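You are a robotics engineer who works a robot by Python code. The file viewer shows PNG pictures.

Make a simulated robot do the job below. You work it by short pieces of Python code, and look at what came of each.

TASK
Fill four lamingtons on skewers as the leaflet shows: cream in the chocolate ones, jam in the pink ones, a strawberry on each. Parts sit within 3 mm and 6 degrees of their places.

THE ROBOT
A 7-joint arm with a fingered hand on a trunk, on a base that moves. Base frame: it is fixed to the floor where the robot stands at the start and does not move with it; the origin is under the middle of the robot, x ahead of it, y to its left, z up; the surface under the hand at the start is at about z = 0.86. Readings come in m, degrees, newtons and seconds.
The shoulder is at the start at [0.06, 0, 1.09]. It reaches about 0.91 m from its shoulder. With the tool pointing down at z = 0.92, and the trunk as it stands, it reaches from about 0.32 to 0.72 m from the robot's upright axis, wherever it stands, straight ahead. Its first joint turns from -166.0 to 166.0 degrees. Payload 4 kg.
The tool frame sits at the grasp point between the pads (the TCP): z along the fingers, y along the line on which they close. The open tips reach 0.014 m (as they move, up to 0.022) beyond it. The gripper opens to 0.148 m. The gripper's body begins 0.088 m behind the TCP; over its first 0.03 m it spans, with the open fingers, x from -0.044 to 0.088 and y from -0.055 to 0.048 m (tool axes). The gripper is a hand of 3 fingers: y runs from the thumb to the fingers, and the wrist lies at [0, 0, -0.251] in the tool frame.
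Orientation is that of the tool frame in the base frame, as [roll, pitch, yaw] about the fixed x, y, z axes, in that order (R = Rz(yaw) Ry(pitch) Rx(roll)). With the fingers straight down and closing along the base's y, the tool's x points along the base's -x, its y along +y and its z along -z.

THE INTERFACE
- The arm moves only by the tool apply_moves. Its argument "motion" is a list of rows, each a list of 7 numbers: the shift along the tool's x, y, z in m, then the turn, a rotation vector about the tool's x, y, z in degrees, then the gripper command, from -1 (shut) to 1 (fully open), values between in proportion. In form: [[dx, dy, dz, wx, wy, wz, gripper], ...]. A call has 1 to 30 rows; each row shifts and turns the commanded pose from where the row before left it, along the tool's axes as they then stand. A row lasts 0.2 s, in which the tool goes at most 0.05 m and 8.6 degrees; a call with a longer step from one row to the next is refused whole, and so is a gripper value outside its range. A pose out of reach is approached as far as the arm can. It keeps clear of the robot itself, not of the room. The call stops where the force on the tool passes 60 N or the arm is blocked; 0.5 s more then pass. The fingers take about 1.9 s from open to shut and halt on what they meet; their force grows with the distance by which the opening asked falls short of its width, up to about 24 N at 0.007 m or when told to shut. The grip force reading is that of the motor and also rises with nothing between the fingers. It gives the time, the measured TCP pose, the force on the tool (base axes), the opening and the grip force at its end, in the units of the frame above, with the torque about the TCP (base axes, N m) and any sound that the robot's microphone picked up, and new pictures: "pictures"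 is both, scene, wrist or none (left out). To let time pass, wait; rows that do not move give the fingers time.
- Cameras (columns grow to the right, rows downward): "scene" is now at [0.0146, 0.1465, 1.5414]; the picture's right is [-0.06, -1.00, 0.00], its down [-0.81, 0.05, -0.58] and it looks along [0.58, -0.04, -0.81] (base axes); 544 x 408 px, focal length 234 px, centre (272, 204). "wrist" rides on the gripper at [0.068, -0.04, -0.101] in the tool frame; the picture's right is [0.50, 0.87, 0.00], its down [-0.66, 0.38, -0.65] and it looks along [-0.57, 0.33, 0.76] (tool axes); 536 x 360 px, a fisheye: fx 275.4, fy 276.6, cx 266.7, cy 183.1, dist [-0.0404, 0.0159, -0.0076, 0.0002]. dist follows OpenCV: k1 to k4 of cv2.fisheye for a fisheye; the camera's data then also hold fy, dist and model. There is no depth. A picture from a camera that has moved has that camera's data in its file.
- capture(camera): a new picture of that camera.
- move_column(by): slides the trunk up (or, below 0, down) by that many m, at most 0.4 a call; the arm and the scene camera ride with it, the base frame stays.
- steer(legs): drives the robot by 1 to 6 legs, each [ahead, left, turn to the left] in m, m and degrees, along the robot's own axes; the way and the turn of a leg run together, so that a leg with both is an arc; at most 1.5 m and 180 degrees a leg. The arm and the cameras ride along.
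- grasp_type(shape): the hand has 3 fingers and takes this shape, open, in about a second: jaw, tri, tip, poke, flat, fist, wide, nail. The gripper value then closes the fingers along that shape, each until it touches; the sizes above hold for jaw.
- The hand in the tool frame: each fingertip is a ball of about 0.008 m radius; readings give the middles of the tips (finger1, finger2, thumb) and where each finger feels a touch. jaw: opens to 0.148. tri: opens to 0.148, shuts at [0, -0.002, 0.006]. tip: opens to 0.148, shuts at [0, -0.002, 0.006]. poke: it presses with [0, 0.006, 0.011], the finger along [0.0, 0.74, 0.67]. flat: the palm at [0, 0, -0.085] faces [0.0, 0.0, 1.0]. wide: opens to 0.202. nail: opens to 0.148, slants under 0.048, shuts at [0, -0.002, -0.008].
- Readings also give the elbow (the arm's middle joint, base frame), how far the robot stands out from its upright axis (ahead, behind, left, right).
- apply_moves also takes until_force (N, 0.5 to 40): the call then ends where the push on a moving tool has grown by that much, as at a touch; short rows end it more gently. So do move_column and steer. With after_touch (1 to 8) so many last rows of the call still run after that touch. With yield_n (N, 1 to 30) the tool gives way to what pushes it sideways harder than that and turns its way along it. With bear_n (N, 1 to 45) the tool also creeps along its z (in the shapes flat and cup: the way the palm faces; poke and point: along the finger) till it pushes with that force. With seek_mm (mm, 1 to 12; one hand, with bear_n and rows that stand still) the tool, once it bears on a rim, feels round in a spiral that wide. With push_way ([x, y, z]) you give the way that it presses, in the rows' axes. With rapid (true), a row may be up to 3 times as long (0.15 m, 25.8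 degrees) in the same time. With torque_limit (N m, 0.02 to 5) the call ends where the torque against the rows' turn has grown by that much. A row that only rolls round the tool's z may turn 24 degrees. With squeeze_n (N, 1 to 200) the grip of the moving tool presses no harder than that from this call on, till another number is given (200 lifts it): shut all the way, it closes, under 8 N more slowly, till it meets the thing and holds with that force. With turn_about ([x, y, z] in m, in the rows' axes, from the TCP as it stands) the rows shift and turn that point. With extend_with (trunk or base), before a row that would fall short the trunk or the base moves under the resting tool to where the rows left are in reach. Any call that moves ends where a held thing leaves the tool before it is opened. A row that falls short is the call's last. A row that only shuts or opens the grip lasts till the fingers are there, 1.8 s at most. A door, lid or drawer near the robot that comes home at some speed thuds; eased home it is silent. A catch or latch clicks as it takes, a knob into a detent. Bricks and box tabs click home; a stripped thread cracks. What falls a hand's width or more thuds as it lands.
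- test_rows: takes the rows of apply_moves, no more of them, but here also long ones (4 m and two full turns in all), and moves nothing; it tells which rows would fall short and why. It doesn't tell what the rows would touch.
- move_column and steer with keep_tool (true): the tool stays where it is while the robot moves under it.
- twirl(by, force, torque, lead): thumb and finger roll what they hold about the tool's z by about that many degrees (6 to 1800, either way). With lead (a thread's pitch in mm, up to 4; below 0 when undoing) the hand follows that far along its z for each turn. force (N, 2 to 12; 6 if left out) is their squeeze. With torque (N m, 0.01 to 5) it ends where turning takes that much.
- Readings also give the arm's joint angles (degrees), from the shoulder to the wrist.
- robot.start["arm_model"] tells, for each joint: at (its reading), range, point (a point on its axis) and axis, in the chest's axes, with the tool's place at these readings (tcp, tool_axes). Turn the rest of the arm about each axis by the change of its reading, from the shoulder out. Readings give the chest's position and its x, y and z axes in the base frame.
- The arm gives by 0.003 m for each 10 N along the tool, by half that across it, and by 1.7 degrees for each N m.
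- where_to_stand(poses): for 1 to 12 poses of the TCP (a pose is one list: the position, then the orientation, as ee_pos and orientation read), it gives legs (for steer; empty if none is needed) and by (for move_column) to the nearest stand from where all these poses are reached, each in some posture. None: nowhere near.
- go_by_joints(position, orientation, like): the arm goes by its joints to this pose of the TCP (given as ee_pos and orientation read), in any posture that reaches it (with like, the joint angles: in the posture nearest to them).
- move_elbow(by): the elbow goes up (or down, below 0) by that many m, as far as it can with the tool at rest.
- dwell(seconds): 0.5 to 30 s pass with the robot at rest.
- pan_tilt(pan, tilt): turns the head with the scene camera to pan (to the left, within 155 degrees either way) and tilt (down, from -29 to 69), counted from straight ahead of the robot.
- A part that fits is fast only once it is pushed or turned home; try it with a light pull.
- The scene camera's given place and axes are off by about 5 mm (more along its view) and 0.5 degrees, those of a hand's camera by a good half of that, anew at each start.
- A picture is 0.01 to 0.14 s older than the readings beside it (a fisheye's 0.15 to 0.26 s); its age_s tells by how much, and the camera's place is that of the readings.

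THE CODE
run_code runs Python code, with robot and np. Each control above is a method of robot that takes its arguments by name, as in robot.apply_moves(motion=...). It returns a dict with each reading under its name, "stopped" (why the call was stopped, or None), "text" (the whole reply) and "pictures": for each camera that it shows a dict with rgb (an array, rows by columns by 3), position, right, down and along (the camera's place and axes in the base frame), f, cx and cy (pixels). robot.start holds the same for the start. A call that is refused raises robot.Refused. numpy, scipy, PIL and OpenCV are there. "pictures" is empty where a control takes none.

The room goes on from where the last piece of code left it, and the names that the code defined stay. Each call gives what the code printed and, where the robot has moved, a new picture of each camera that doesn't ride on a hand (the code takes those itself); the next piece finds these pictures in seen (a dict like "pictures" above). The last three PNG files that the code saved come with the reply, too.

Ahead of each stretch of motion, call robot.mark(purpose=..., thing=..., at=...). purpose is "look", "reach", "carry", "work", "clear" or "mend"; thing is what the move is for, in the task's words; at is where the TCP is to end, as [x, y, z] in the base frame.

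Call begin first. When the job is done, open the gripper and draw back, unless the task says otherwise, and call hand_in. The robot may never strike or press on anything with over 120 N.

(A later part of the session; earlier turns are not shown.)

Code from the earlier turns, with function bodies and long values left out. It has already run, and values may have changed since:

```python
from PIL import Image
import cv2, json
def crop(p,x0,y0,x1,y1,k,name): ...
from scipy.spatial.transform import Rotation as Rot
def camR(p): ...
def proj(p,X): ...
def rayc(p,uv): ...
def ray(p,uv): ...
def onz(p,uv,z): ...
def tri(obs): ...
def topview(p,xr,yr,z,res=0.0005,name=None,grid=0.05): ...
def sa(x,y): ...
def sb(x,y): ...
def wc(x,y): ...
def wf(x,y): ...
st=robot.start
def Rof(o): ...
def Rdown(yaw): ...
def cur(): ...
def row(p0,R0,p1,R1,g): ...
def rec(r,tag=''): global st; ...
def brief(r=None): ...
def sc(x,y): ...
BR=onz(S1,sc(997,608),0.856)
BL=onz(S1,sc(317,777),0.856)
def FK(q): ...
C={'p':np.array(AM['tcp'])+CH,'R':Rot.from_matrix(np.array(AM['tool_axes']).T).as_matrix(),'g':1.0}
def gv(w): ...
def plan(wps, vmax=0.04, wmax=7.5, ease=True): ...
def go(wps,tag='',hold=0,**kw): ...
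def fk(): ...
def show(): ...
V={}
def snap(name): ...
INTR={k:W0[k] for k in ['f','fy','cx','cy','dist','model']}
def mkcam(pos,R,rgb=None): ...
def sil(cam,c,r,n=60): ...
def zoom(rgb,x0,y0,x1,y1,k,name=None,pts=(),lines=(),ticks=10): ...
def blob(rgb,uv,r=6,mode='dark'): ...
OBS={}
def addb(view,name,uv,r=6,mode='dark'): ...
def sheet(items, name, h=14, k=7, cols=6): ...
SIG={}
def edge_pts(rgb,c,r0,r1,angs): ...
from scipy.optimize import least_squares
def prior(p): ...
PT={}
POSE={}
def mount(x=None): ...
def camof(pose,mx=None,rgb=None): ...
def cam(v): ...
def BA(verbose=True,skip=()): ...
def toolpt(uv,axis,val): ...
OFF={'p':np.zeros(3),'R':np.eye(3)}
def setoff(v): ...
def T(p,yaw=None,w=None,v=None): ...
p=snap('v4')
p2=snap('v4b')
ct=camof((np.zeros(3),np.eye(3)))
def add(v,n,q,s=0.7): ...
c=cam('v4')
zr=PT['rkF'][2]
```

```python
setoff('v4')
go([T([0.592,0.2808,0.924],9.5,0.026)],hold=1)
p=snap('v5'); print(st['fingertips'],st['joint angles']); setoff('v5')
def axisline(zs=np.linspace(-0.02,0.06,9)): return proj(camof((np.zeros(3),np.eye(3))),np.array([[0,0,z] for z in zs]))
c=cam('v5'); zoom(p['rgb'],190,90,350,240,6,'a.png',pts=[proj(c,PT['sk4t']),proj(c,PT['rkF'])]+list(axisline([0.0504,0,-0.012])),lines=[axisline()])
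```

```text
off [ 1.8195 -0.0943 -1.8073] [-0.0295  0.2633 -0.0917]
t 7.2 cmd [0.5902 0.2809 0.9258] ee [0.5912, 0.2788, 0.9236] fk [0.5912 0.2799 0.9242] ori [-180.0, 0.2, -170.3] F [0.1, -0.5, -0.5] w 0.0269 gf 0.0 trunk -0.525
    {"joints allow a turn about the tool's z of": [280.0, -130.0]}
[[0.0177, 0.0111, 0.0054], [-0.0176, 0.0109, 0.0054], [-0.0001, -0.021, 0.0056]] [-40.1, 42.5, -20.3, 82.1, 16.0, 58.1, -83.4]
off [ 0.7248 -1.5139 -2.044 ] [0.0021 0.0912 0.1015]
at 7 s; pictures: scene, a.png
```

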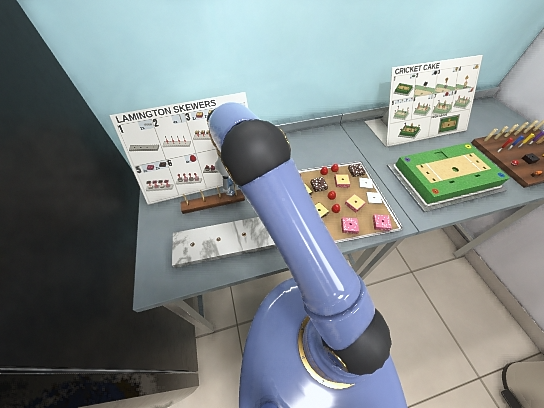

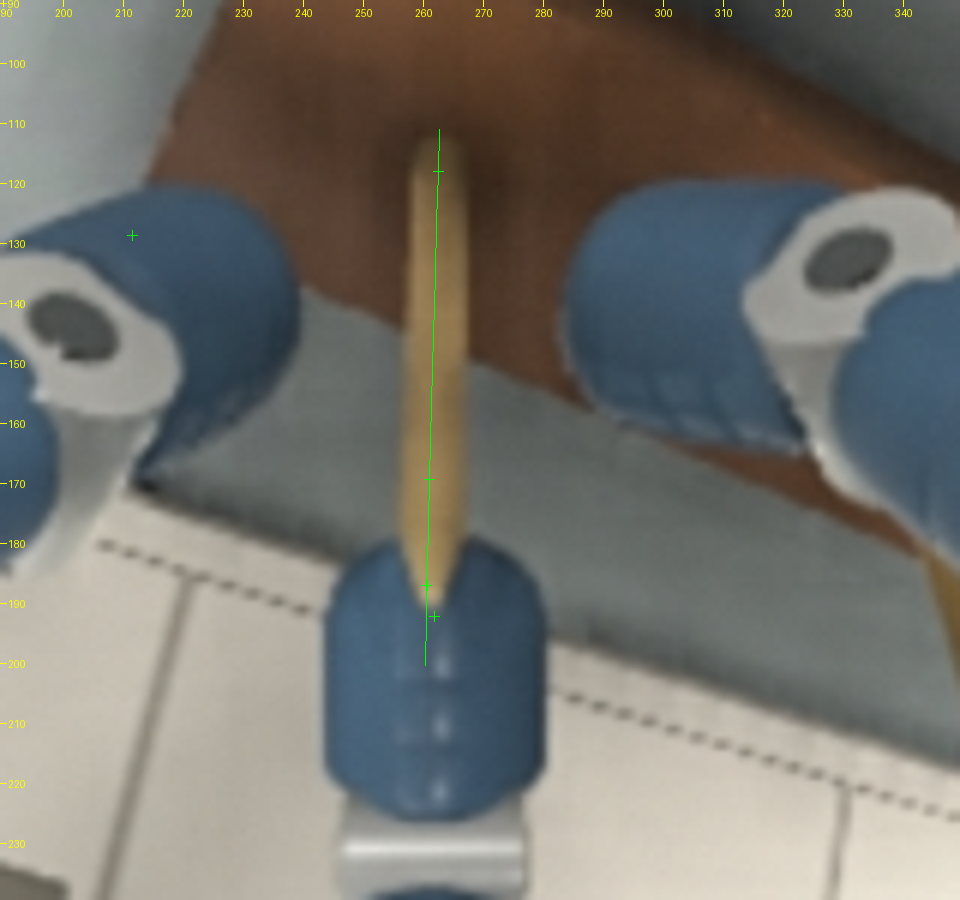

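```python
go([(C['p'],None,-1)],hold=1)
p=snap('v6'); print(st['text'])
c=cam('v6'); zoom(p['rgb'],190,90,350,240,6,'a.png',pts=list(axisline([0.0504,0,-0.012])),lines=[axisline()])
```

```text
t 8.9 cmd [0.5902 0.2809 0.9258] ee [0.5914, 0.2787, 0.9236] fk [0.5915 0.2801 0.9238] ori [-179.9, 0.1, -170.3] F [-0.6, -0.8, -0.1] w 0.0041 gf 24.1 trunk -0.525
    {'mean force': [0.07, -0.14, 0.01], 'touch': [[0.0051, 0.0024, 0.0047], [0.0006, 0.001, 0.004], [0.0014, -0.0017, 0.0054]], "joints allow a turn about the tool's z of": [280.0, -130.0]}
clock: 8.9
ee_pos: [0.5914, 0.2787, 0.9236]
orientation: [-179.9, 0.1, -170.3]
ft_force: [-0.6, -0.8, -0.1]
mean force: [0.07, -0.14, 0.01]
ft_torque: [0.01, 0.04, 0.0]
grip_width: 0.0041
gripper_force: 24.1
shape: jaw
fingertips: [[0.0094, 0.0061, 0.0048], [-0.0038, 0.0015, 0.0045], [0.0007, -0.0065, 0.0052]]
touch: [[0.0051, 0.0024, 0.0047], [0.0006, 0.001, 0.004], [0.0014, -0.0017, 0.0054]]
joint angles: [-40.1, 42.6, -20.3, 82.0, 16.0, 58.1, -83.4]
elbow: [0.3121, 0.1886, 1.3152]
joints allow a turn about the tool's z of: [280.0, -130.0]
trunk travel left (down, up): [-0.525, 0.065]
robot x, y, heading: [0.0514, 0.0343, 0.1]
stands out: [0.593, 0.327, 0.329, 0.294]
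chest position: [0.0504, 0.0349, 1.0891]
chest axes: [[1.0, 0.0, -0.0001], [0.0, 1.0, -0.0002], [0.0001, 0.0002, 1.0]]
head pan, tilt: [-3.4, 54.4]
at 9 s; pictures: scene, a.png
```

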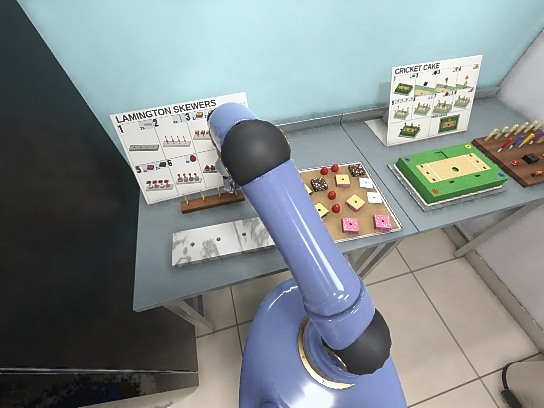

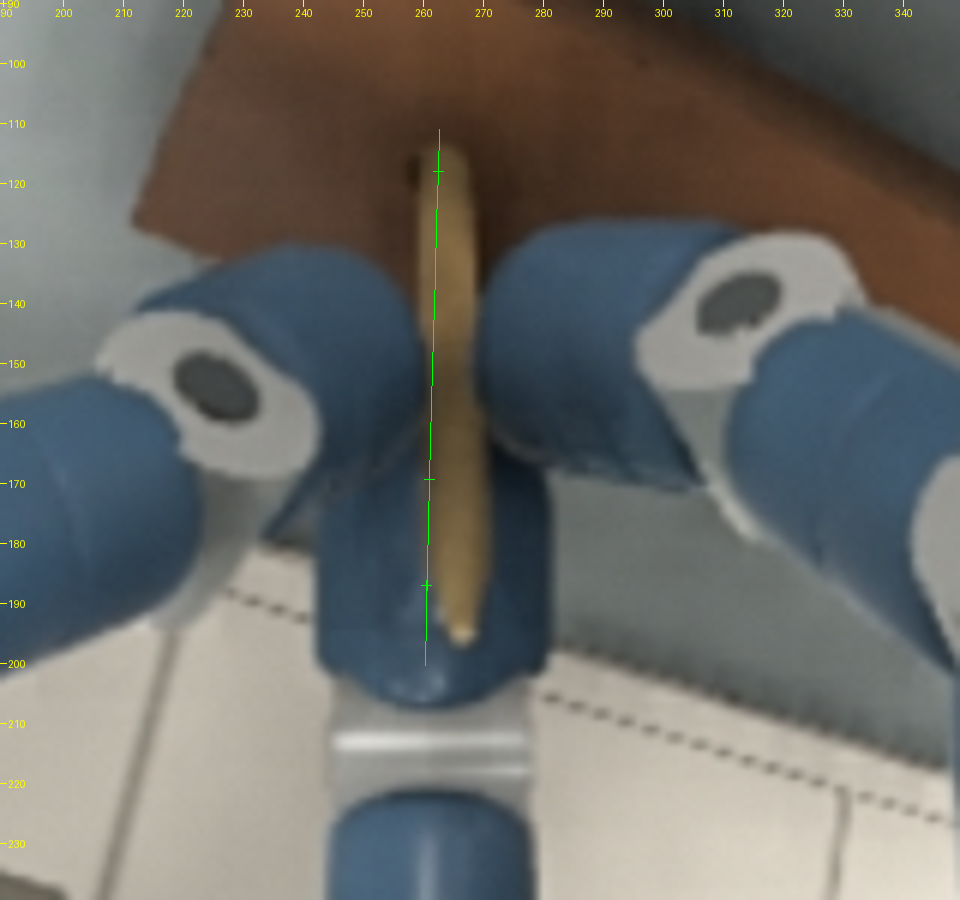

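```python
c=cam('v6'); pw=onz(c,(263.8,117.5),PT['rkF'][2]); pp,RR=prior(V['v6']); print('skewer at rack top, tool frame',RR.T@(pw-pp))
robot.mark(purpose='carry',thing='skewer',at=[0.440,0.1695,0.925])
p0=C['p'].copy()
go([(p0+[0,0,0.008],None,None,0.008),(p0+[0,0,0.04],None,None,0.016)])
p=snap('v7'); crop(p,0,0,536,360,2,'a.png'); zoom(p['rgb'],210,70,320,210,7,'b.png',pts=list(axisline([0.07,0.06,0.05,0,-0.012])),lines=[axisline()]); print(st['fingertips'])
```

```text
skewer at rack top, tool frame [0.0009 0.0004 0.0499]
t 10.2 cmd [0.5902 0.2809 0.9658] ee [0.5889, 0.2803, 0.961] fk [0.5897 0.2801 0.9628] ori [-180.0, 0.1, -170.3] F [0.8, -0.5, 0.5] w 0.0004 gf 24.2 trunk -0.526
    {'stopped': 'stopped in row 3: the held thing left the tool; the commanded pose is now the measured one', "joints allow a turn about the tool's z of": [280.0, -130.0], 'stopped in row 3': 'the held thing left the tool; the commanded pose is now the measured one'}
[[0.0047, 0.0031, 0.0047], [-0.0029, 0.0029, 0.006], [-0.0004, -0.0047, 0.0067]]
at 10 s; pictures: scene, a.png, b.png
```

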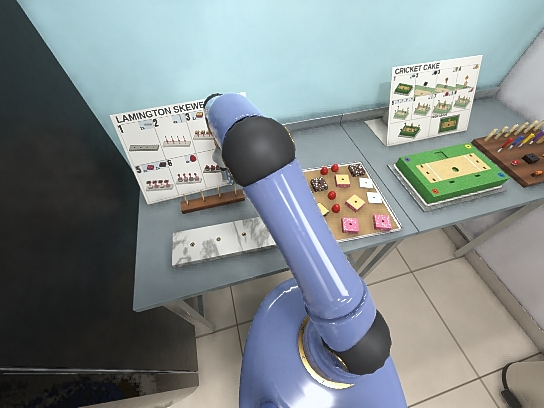

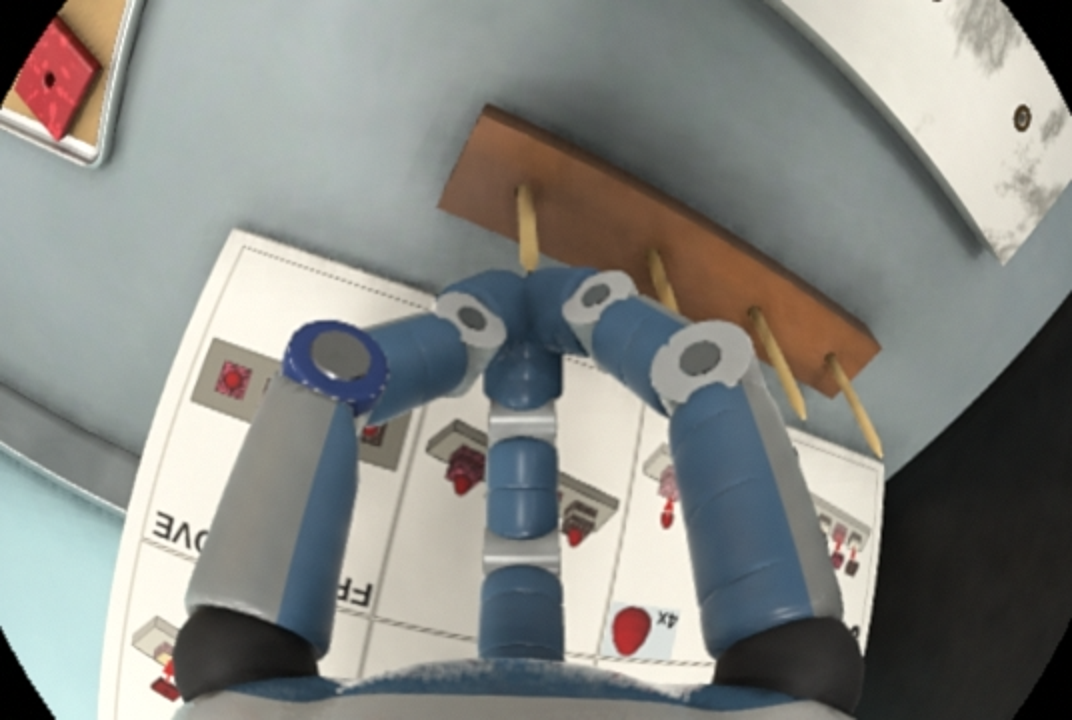

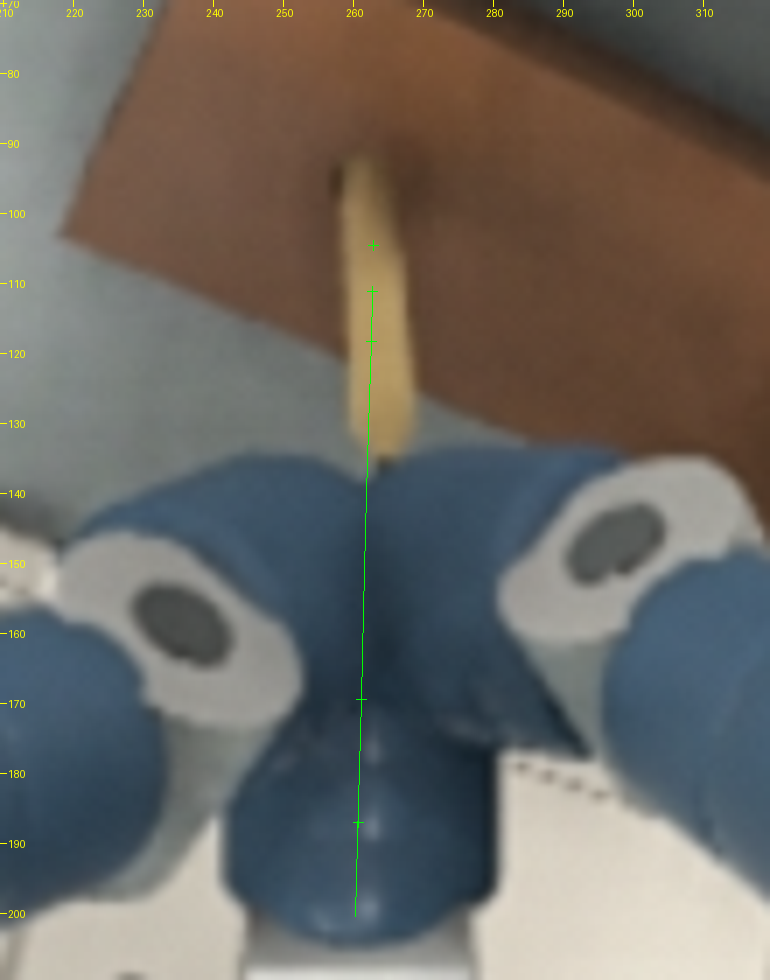

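```python
def sync():
    p,R=fk(); C['p']=0.6*p+0.4*np.array(st['ee_pos']); C['R']=Rot.from_matrix([R,R,Rof(st['orientation'])]).mean().as_matrix()
sync(); V['v7']['cmd']=(C['p'].copy(),C['R'].copy())
robot.mark(purpose='mend',thing='skewer',at=[0.592,0.2805,0.922])
go([(C['p'],None,gv(0.026))],hold=1)
p=snap('v8'); print(st['fingertips']); setoff('v8')
c=cam('v8'); zoom(p['rgb'],200,70,330,200,7,'a.png',pts=[proj(c,PT['sk4t']),proj(c,PT['rkF']),proj(c,[0.5915,0.280,0.8736])])
```

```text
t 11.4 cmd [0.5894 0.2802 0.9621] ee [0.5892, 0.2805, 0.9605] fk [0.5896 0.2811 0.9623] ori [-180.0, 0.1, -170.3] F [0.2, -0.1, -0.4] w 0.0249 gf 0.1 trunk -0.526
    {'mean force': [-0.27, 0.11, -0.12], "joints allow a turn about the tool's z of": [280.0, -130.0]}
[[0.0181, 0.0099, 0.0059], [-0.0175, 0.0109, 0.0058], [-0.0002, -0.0203, 0.0061]]
off [-0.1709  0.9341 -0.496 ] [0.0282 0.0097 0.0672]
at 11 s; pictures: scene, a.png
```

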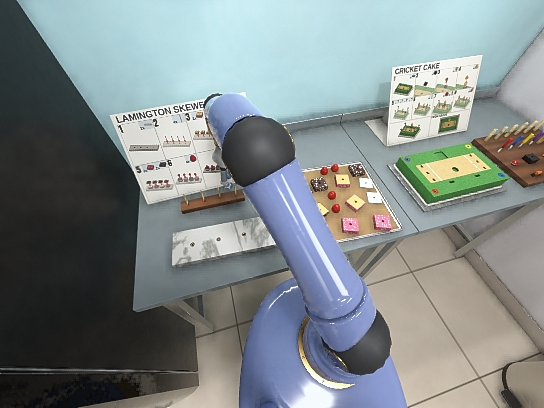

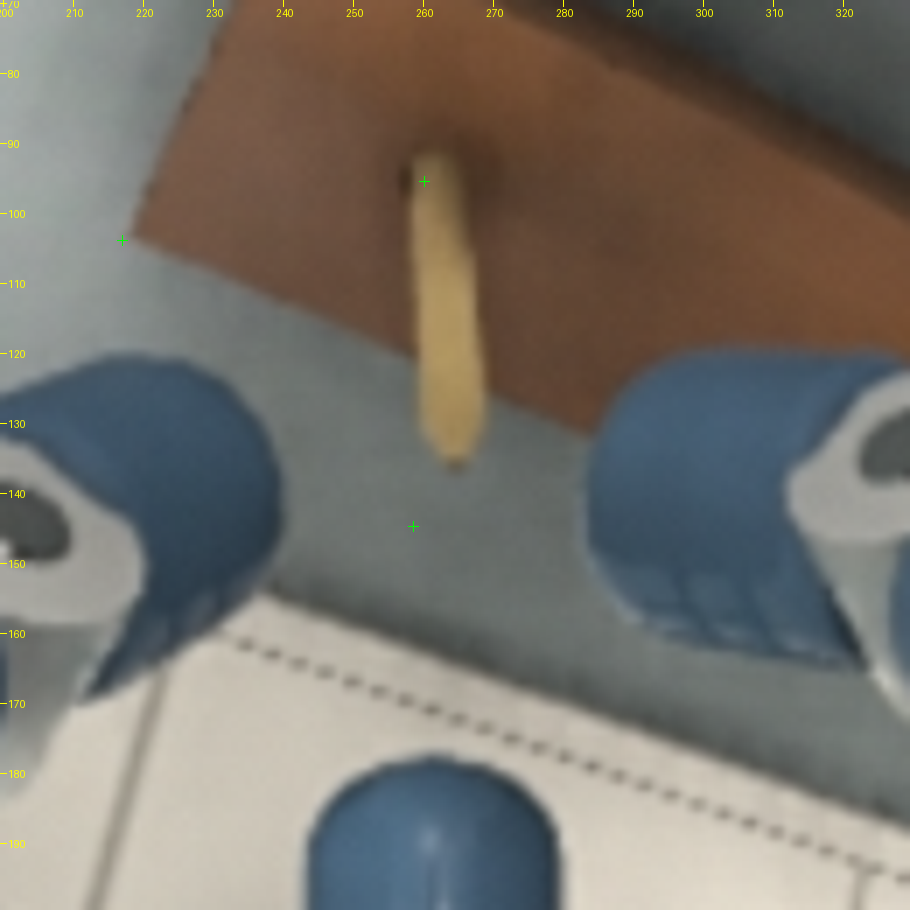

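```python
OFF['p']=np.array([0.0005,0.0005,0.0])
go([T([0.5912,0.2803,0.922],9.5,None,0.02)],hold=1)
p=snap('v9'); print(st['fingertips']); setoff('v9')
c=cam('v9'); print(onz(c,axisline([0.05])[0],0.8736),prior(p)[0])
zoom(p['rgb'],190,90,350,240,6,'a.png',pts=list(axisline([prior(p)[0][2]-0.8736,0,-0.012]))+[proj(c,PT['rkF'])],lines=[axisline()])
```

```text
t 12.5 cmd [0.5907 0.2798 0.922 ] ee [0.5911, 0.2803, 0.9213] fk [0.5925 0.2808 0.9224] ori [-179.9, 0.1, -170.3] F [-0.9, 0.5, 0.3] w 0.0249 gf 0.0 trunk -0.526
    {"joints allow a turn about the tool's z of": [280.0, -130.0]}
[[0.0181, 0.0099, 0.0059], [-0.0175, 0.0109, 0.0058], [-0.0002, -0.0203, 0.0061]]
off [ 0.8688  0.8652 -0.2011] [ 0.0263 -0.1419  0.285 ]
[0.591  0.2801 0.8736] [0.5916 0.2807 0.9218]
at 13 s; pictures: scene, a.png
```

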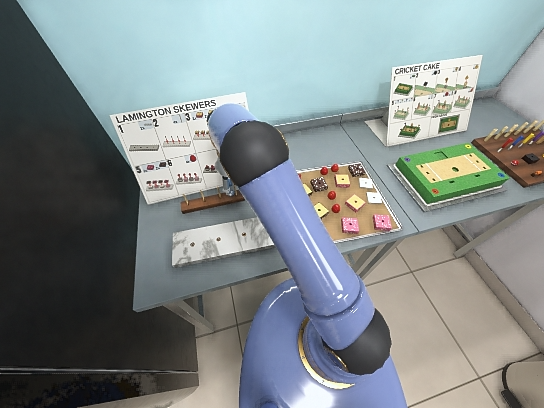

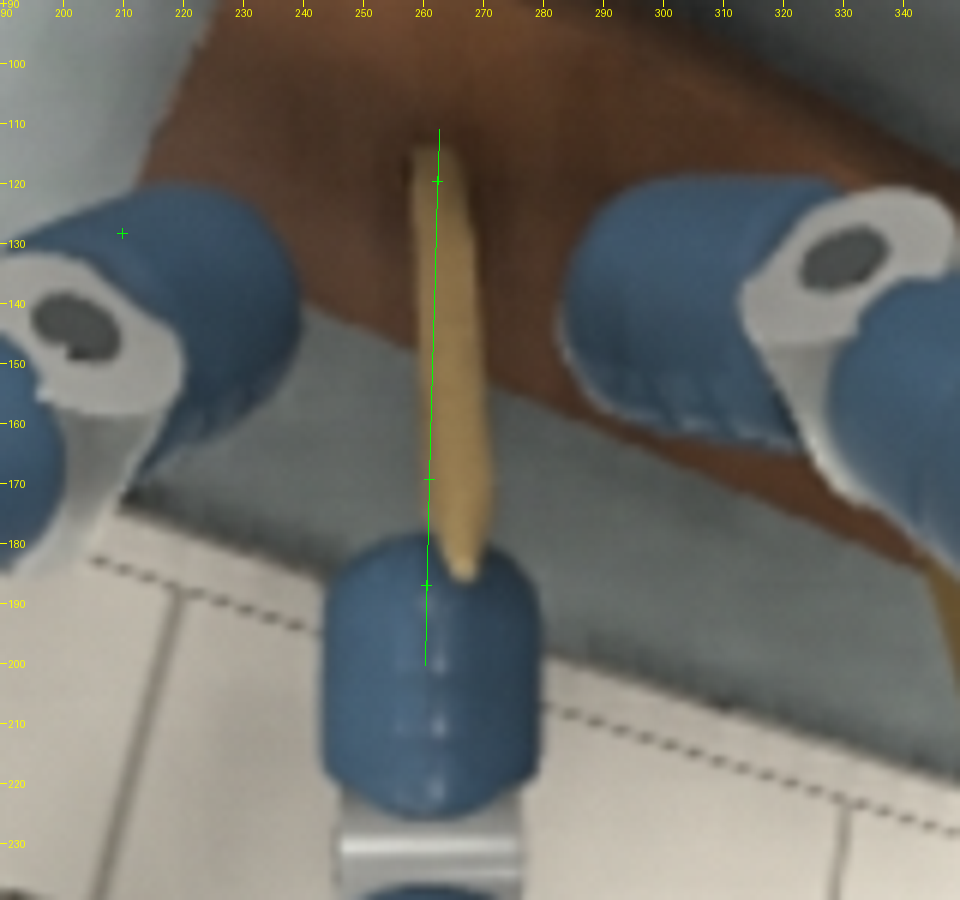

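```python
go([(C['p'],None,-1)],hold=2,squeeze_n=6)
p=snap('v10'); print(st['fingertips'])
import time; time.sleep(0.6)
p2=snap('v10b')
a=zoom(p['rgb'],200,90,330,240,5,pts=list(axisline([0.0482,0,-0.012])),lines=[axisline()]); b=zoom(p2['rgb'],200,90,330,240,5,pts=list(axisline([0.0482,0,-0.012])),lines=[axisline()])
def side(ims,name):
    im=Image.new('RGB',(sum(i.width for i in ims),max(i.height for i in ims))); x=0
    for i in ims: im.paste(i,(x,0)); x+=i.width
    im.save(name)
side([a,b],'a.png')
```

```text
t 14.3 cmd [0.5907 0.2798 0.922 ] ee [0.5923, 0.282, 0.9224] fk [0.5925 0.2808 0.9224] ori [-180.0, 0.2, -170.3] F [1.3, 0.5, 0.9] w 0.0 gf 2.8 trunk -0.526
    {'mean force': [0.51, 0.23, -0.01], "joints allow a turn about the tool's z of": [280.0, -130.0]}
[[0.0056, 0.0024, 0.0073], [-0.007, 0.004, 0.0063], [0.0002, -0.0069, 0.0064]]
at 14 s; pictures: scene, a.png
```

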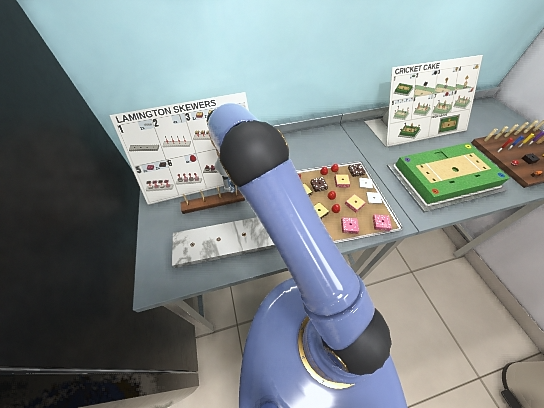

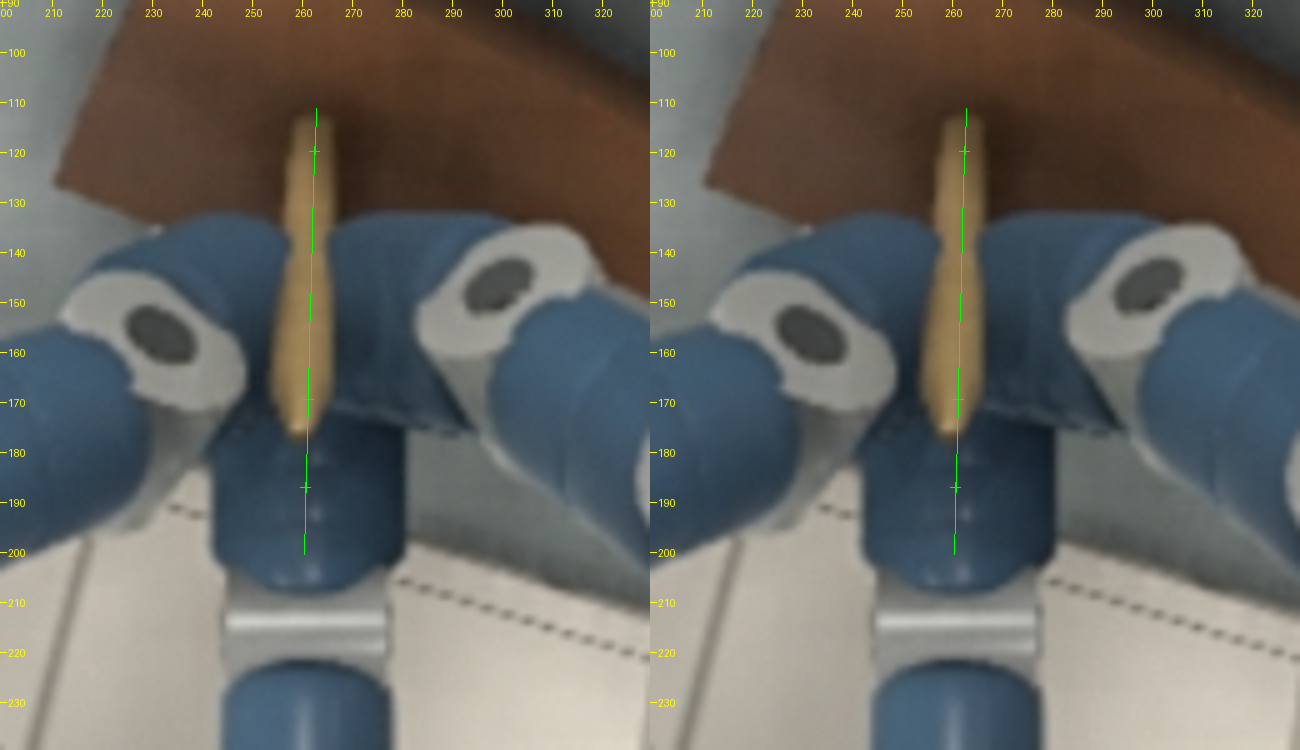

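```python
NRM={}; REF={}
def gray(rgb): return cv2.GaussianBlur(rgb.astype(np.float32),(0,0),0.6)
def track(n,v,rad=7,srch=6,thr=0.85,ref=None,c=None):
    rv=ref or REF.get(n) or [u for (u,m) in OBS if m==n][0]; cr=cam(rv); c=c or cam(v); nr=np.array(NRM.get(n,(0,0,1.)))
    d=ray(cr,OBS[(rv,n)]); X=cr['position']+d*((PT[n]-cr['position'])@nr)/(d@nr)
    q=proj(c,X); u0,v0=int(round(q[0])),int(round(q[1]))
    if not(rad+1<=u0<536-rad-1 and rad+1<=v0<360-rad-1) or (X-c['position'])@c['along']<0.02 or np.hypot(u0-266.7,v0-183.1)>283: return None
    Y,U=np.mgrid[-rad:rad+1,-rad:rad+1]; dd=ray(c,np.stack([U+q[0],Y+q[1]],-1)); P3=c['position']+dd*(((X-c['position'])@nr)/(dd@nr))[...,None]
    uv=proj(cr,P3).astype(np.float32); Tm=cv2.remap(gray(V[rv]['rgb']),uv[...,0],uv[...,1],cv2.INTER_CUBIC,borderMode=cv2.BORDER_REPLICATE)
    I=gray(V[v]['rgb']); R_=rad+srch; win=cv2.getRectSubPix(I[...,0].copy(),(2*R_+1,2*R_+1),(u0,v0)); win=np.stack([cv2.getRectSubPix(I[...,k].copy(),(2*R_+1,2*R_+1),(u0,v0)) for k in range(3)],-1)
    m=cv2.matchTemplate(win,Tm,cv2.TM_CCOEFF_NORMED); j,i=np.unravel_index(m.argmax(),m.shape)
    if m[j,i]<thr or i in(0,2*srch) or j in(0,2*srch): return None
    A=m[j-1:j+2,i-1:i+2].astype(float); g=np.array([A[1,2]-A[1,0],A[2,1]-A[0,1]])/2; hxy=(A[2,2]+A[0,0]-A[0,2]-A[2,0])/4
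    H=np.array([[A[1,2]+A[1,0]-2*A[1,1],hxy],[hxy,A[2,1]+A[0,1]-2*A[1,1]]]); ev=np.linalg.eigvalsh(-H)
    if ev[0]<0.008: return None
    o=-np.linalg.solve(H,g)
    if np.abs(o).max()>1: return None
    return np.array([u0+i-srch,v0+j-srch])+o
def trackall(v,names=None,**kw):
    got=[]; c=cam(v)
    for n in (names or STATIC):
        if (v,n) in OBS or n not in PT: continue
        q=track(n,v,c=c,**kw)
        if q is not None: add(v,n,q,0.4); got.append(n)
    return got
ln=np.cross(BL-BR,np.array([0.8323,0.2249,1.1212])-BR); ln/=np.linalg.norm(ln)
def seed(v,mask,p0,nr,pre,n=25,md=14):
    g=cv2.cvtColor(V[v]['rgb'],cv2.COLOR_RGB2GRAY); pts=cv2.goodFeaturesToTrack(g,n,0.04,md,mask=mask,blockSize=7)[:,0]; c=cam(v); out=[]
    for i,q in enumerate(pts):
        d=ray(c,q); nm='%s%d'%(pre,i); PT[nm]=c['position']+d*((p0-c['position'])@nr)/(d@nr); NRM[nm]=nr; REF[nm]=v; add(v,nm,q,0.4); out.append(nm)
    return out
def polymask(polys):
    m=np.zeros((360,536),np.uint8)
    for P_ in polys: cv2.fillPoly(m,[np.array(P_,np.int32)],255)
    return m
L=seed('v3',polymask([[(160,200),(236,180),(236,322),(163,322)],[(288,185),(355,200),(355,322),(288,322)]]),PT['lf'],ln,'L',24)
M=seed('v2',polymask([[(250,48),(272,9),(360,9),(492,128),(465,160),(445,135),(400,95),(340,88)]]),PT['h4'],np.array([0,0,1.]),'M',16)
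NRM['lf']=ln
for n in ['rkF','lf','stFL','rkNL','h1','jamB','rkN']: REF[n]='v3'
STATIC=L+M+['rkF','lf','stFL','rkNL','h1','jamB','rkN','h2','h3','h4']
PT['h2']=onz(cam('v2'),OBS[('v2','h2')],0.877)
for n in ['h2','h3','h4']: REF[n]='v2'
for v in ['v0','v1','v2','v3','v4','v5','v8','v9']: print(v,trackall(v))
add('v8','sk4u',(264.5,137.0),0.5); add('v9','sk4u',(266.7,186.3),0.5); add('v8','sk4b',(260.7,94.8),0.6); add('v9','sk4b',(261.3,117.7),0.6);  add('v3','sk4b',(267.3,102.0),0.7)
t0=time.time(); BA(); print(time.time()-t0)
```

```text
v0 ['L6', 'L9', 'L11', 'L12', 'L14', 'L15', 'L20', 'M2', 'M3', 'rkN']
v1 ['L9', 'L11', 'L12', 'L14', 'L15', 'L19', 'L20', 'M3', 'rkN']
v2 ['L2', 'L3', 'L4', 'L5', 'L6', 'L7', 'L8', 'L10', 'L12', 'L13', 'L14', 'L17', 'L18']
v3 ['M1', 'M5']
v4 ['L2', 'L3', 'L6', 'L8', 'L9', 'L11', 'L12', 'L13', 'L14', 'L15', 'L16', 'L19']
v5 ['L2', 'L3', 'L6', 'L8', 'L9', 'L11', 'L12', 'L13', 'L14', 'L15', 'L16', 'L19', 'lf', 'stFL', 'rkNL', 'rkN']
v8 ['L0', 'L1', 'L2', 'L3', 'L4', 'L5', 'L6', 'L7', 'L8', 'L9', 'L10', 'L11', 'L12', 'L13', 'L14', 'L15', 'L16', 'L17', 'L19', 'M1', 'M5', 'rkF', 'lf', 'stFL', 'rkNL', 'h1', 'jamB', 'rkN']
v9 ['L2', 'L3', 'L6', 'L8', 'L9', 'L11', 'L12', 'L13', 'L14', 'L15', 'L16', 'L19', 'lf', 'stFL', 'rkNL', 'rkN']
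mount mm [-0.0847  2.1327  2.2648] deg [-0.2655  0.3361 -0.2281] sd [0.7991 0.4363 1.6403] [0.105  0.1207 0.1114] finger [ 9.8516 -0.6242 -0.4786] cost 82.09803025514567 341
v0 dpos [-0.33  0.09  0.05] drot [ 0.05 -0.01  0.04] rms 0.28 [('rkN', array([ 1.3, -0.7]))]
v1 dpos [0.45 0.23 0.37] drot [ 0.06 -0.05 -0.01] rms 0.29 [('rkN', array([ 1.3, -0.9]))]
v2 dpos [ 0.45 -0.69  0.15] drot [-0.06  0.04 -0.55] rms 0.19 []
v3 dpos [-0.86 -0.45 -0.91] drot [-0.05  0.04  0.04] rms 0.15 []
v4 dpos [-0.71  0.42 -0.19] drot [-0.02 -0.02  0.02] rms 0.25 [('stFL', array([-1. , -0.6]))]
v5 dpos [0.51 0.62 1.14] drot [ 0.02 -0.02  0.04] rms 0.1 []
v8 dpos [ 0.21 -0.64 -0.06] drot [ 0.03 -0.05 -0.03] rms 0.11 []
v9 dpos [ 0.06  0.31 -0.41] drot [-0.01  0.03  0.01] rms 0.08 []
L0 [0.7251 0.296  0.9726] [9.4 3.3 4.7]
L1 [0.7231 0.3084 0.9732] [9.6 4.  4.8]
L10 [0.6931 0.4258 0.9768] [7.6 9.1 4.5]
L11 [0.6821 0.2944 0.9054] [1.4 0.8 2. ]
L12 [0.6851 0.3095 0.9175] [1.4 0.9 1.9]
L13 [0.6484 0.4112 0.902 ] [1.7 2.3 2.4]
L14 [0.6694 0.3707 0.9201] [1.6 1.6 2.1]
L15 [0.6917 0.2789 0.9119] [1.3 0.7 1.9]
L16 [0.6772 0.3155 0.9055] [1.9 1.2 2.3]
L17 [0.6872 0.4188 0.9583] [10.1 12.1  7. ]
L18 [0.6973 0.4103 0.9774] [12.7 14.   7.3]
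L19 [0.6323 0.3964 0.8678] [1.5 2.2 2.8]
L2 [0.6771 0.3806 0.9366] [1.7 1.7 2. ]
L20 [0.7017 0.2608 0.9195] [1.5 0.8 2. ]
L3 [0.6567 0.4228 0.9212] [1.7 2.3 2.2]
L4 [0.6796 0.4447 0.9576] [10.6 14.9  7.7]
L5 [0.6519 0.4395 0.9251] [ 6.2 10.2  6.9]
L6 [0.6632 0.3944 0.9169] [1.7 2.  2.2]
L7 [0.6407 0.4336 0.9032] [3.9 6.7 5.5]
L8 [0.6866 0.3206 0.9241] [1.7 1.1 2. ]
L9 [0.694  0.2979 0.9263] [1.4 0.8 1.9]
M1 [0.4024 0.4061 0.8781] [1.1 1.5 2.3]
M2 [0.4311 0.2481 0.878 ] [0.9 1.6 2.6]
M3 [0.4401 0.169  0.8779] [0.8 1.  2.2]
M5 [0.4062 0.363  0.8772] [1.  1.2 2.2]
cbA [ 0.5065 -0.006   0.8791] [2.5 1.2 5.2]
cbB [0.5982 0.0378 0.8767] [1.3 0.7 2.2]
h1 [0.3989 0.4061 0.878 ] [1.1 1.5 2.3]
h3 [0.4261 0.2478 0.8786] [0.8 1.5 2.6]
h4 [0.4398 0.1698 0.8773] [0.8 1.  2.2]
jamB [0.667  0.0612 0.8668] [1.  0.8 1.9]
lf [0.686  0.1886 0.8605] [1.3 0.7 2.1]
pbA [ 0.5345 -0.1389  0.8801] [3.  1.3 5.3]
pbB [ 0.6432 -0.1177  0.8753] [1.7 0.9 2.4]
rkF [0.6164 0.2593 0.8735] [1.1 0.7 2.4]
rkN [0.5762 0.2499 0.8585] [0.8 0.6 2.2]
rkNL [0.528  0.4641 0.8755] [0.8 3.9 3.2]
sk1t [0.5538 0.4464 0.9387] [1.  5.7 3.2]
sk3t [0.5841 0.3445 0.9298] [ 6.2 10.   8.1]
sk4b [0.5916 0.2801 0.8718] [2.5 2.  6.6]
sk4t [0.5925 0.2813 0.9356] [1.3 1.2 2.4]
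sk4u [0.5858 0.2793 0.9391] [1.3 1.  2.4]
stF [0.5033 0.1201 0.8801] [1.3 1.1 2.9]
stFL [0.4429 0.4738 0.878 ] [1.2 2.9 2.6]
stNL [0.3334 0.4578 0.8767] [1.8 7.  5.2]
4.4527809619903564
at 14 s; pictures: none, as the robot has not moved
```

```python
_snap=snap
def snap(name):
    time.sleep(0.35); return _snap(name)
setoff('v9')
go([(C['p'],None,gv(0.026)),T([0.5875,0.2775,0.922],9.5,0.026)],hold=2)
p=snap('v11'); print(st['fingertips']); print(trackall('v11'))
def localize(v,prs=0.0006,verbose=True):
    pr=prior(V[v]); L_=[(n,q) for (u,n),q in OBS.items() if u==v and n in PT and sum(1 for (a,b) in OBS if b==n)>=3]
    X=np.array([PT[n] for n,q in L_]); Q=np.array([q for n,q in L_])
    def pose(x): return pr[0]+x[:3],Rot.from_rotvec(x[3:]).as_matrix()@pr[1]
    def f(x): return np.concatenate([x/([prs]*3+[np.radians(0.07)]*3)]+([((proj(camof(pose(x)),X)-Q)/0.45).ravel()] if len(L_) else []))
    s=least_squares(f,np.zeros(6),x_scale=0.001,loss='soft_l1',f_scale=2); POSE[v]=pose(s.x)
    if verbose: print(v,'pose',POSE[v][0],'d',np.round(s.x[:3]*1e3,2),np.round(np.degrees(s.x[3:]),2),'n',len(L_),'rms',np.round(0.45*np.sqrt(np.mean(s.fun[6:]**2)),2) if len(L_) else None)
localize('v11'); setoff('v11')
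c=cam('v11'); z=POSE['v11'][0][2]
zoom(p['rgb'],190,90,350,240,6,'a.png',pts=list(axisline([z-0.8745,0.006,z-0.939])),lines=[axisline()])
```

```text
off [ 0.9259  1.1761 -0.608 ] [ 0.0203 -0.1145  0.298 ]
t 15.9 cmd [0.5866 0.2763 0.9226] ee [0.5871, 0.2765, 0.9229] fk [0.5882 0.2764 0.9238] ori [180.0, 0.2, -170.8] F [-0.4, 0.0, 0.3] w 0.0256 gf 0.1 trunk -0.526
    {'mean force': [0.15, 0.31, 0.01], "joints allow a turn about the tool's z of": [280.0, -130.0]}
[[0.017, 0.0105, 0.0054], [-0.0181, 0.0098, 0.0053], [0.0001, -0.021, 0.0058]]
['L2', 'L3', 'L6', 'L8', 'L9', 'L11', 'L12', 'L13', 'L14', 'L15', 'L16', 'L19', 'lf', 'stFL', 'rkNL', 'rkN']
v11 pose [0.5876 0.2761 0.9226] d [-0.3  -0.52 -0.65] [ 0.01  0.02 -0.01] n 16 rms 0.1
off [ 1.0364 -0.2394  0.0043] [ 0.0666 -0.3057  0.0534]
at 16 s; pictures: scene, a.png
```

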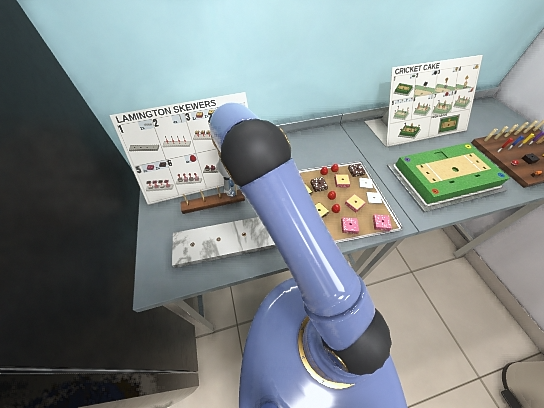

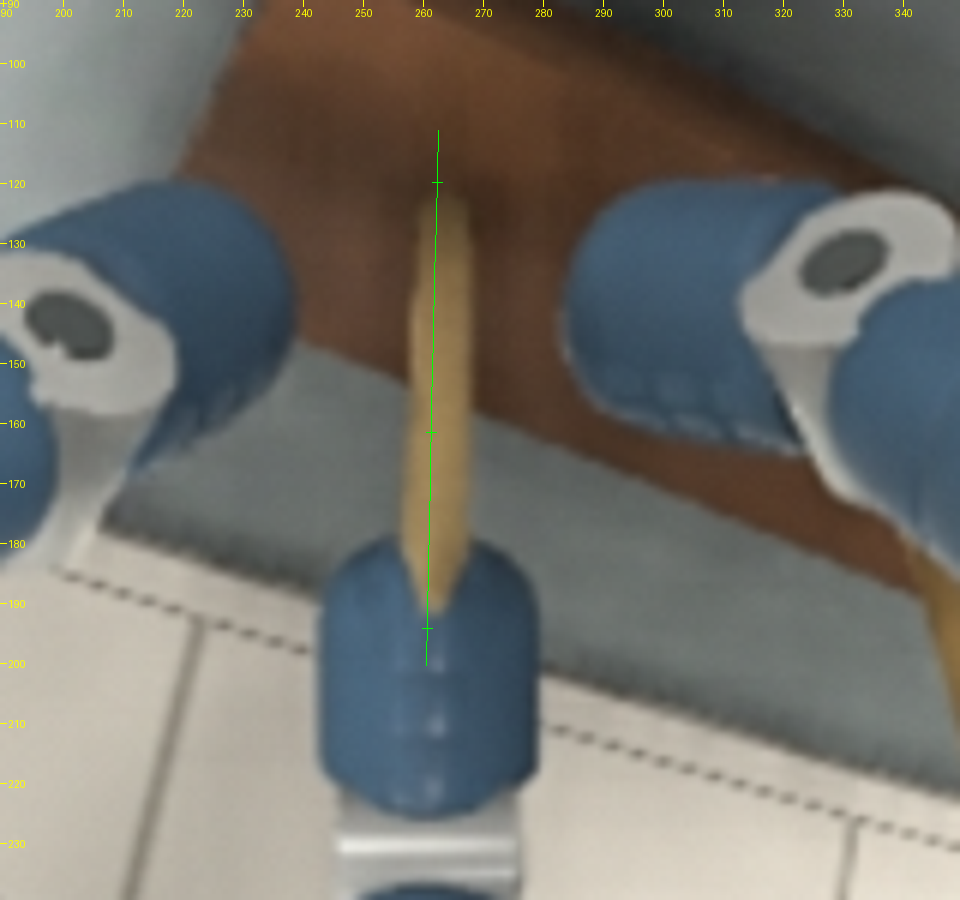

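```python
go([(C['p'],None,-1)],hold=2,squeeze_n=6)
p=snap('v12'); print(st['fingertips'])
p2=snap('v12b')
side([zoom(q['rgb'],200,90,330,240,5,pts=list(axisline([0.0482,0.006,-0.0164])),lines=[axisline()]) for q in (p,p2)],'a.png')
```

```text
t 17.7 cmd [0.5866 0.2763 0.9226] ee [0.5871, 0.2766, 0.9227] fk [0.588  0.2762 0.9228] ori [-179.9, 0.1, -170.8] F [0.1, 0.7, 0.2] w 0.0015 gf 3.9 trunk -0.526
    {'mean force': [-0.02, -0.12, -0.01], 'touch': [[0.0022, 0.0014, 0.0053], [-0.0011, -0.0006, 0.0058], [-0.0002, -0.0033, 0.006]], "joints allow a turn about the tool's z of": [280.0, -130.0]}
[[0.0078, 0.0049, 0.0055], [-0.0064, 0.003, 0.0059], [-0.0004, -0.009, 0.0053]]
at 18 s; pictures: scene, a.png
```

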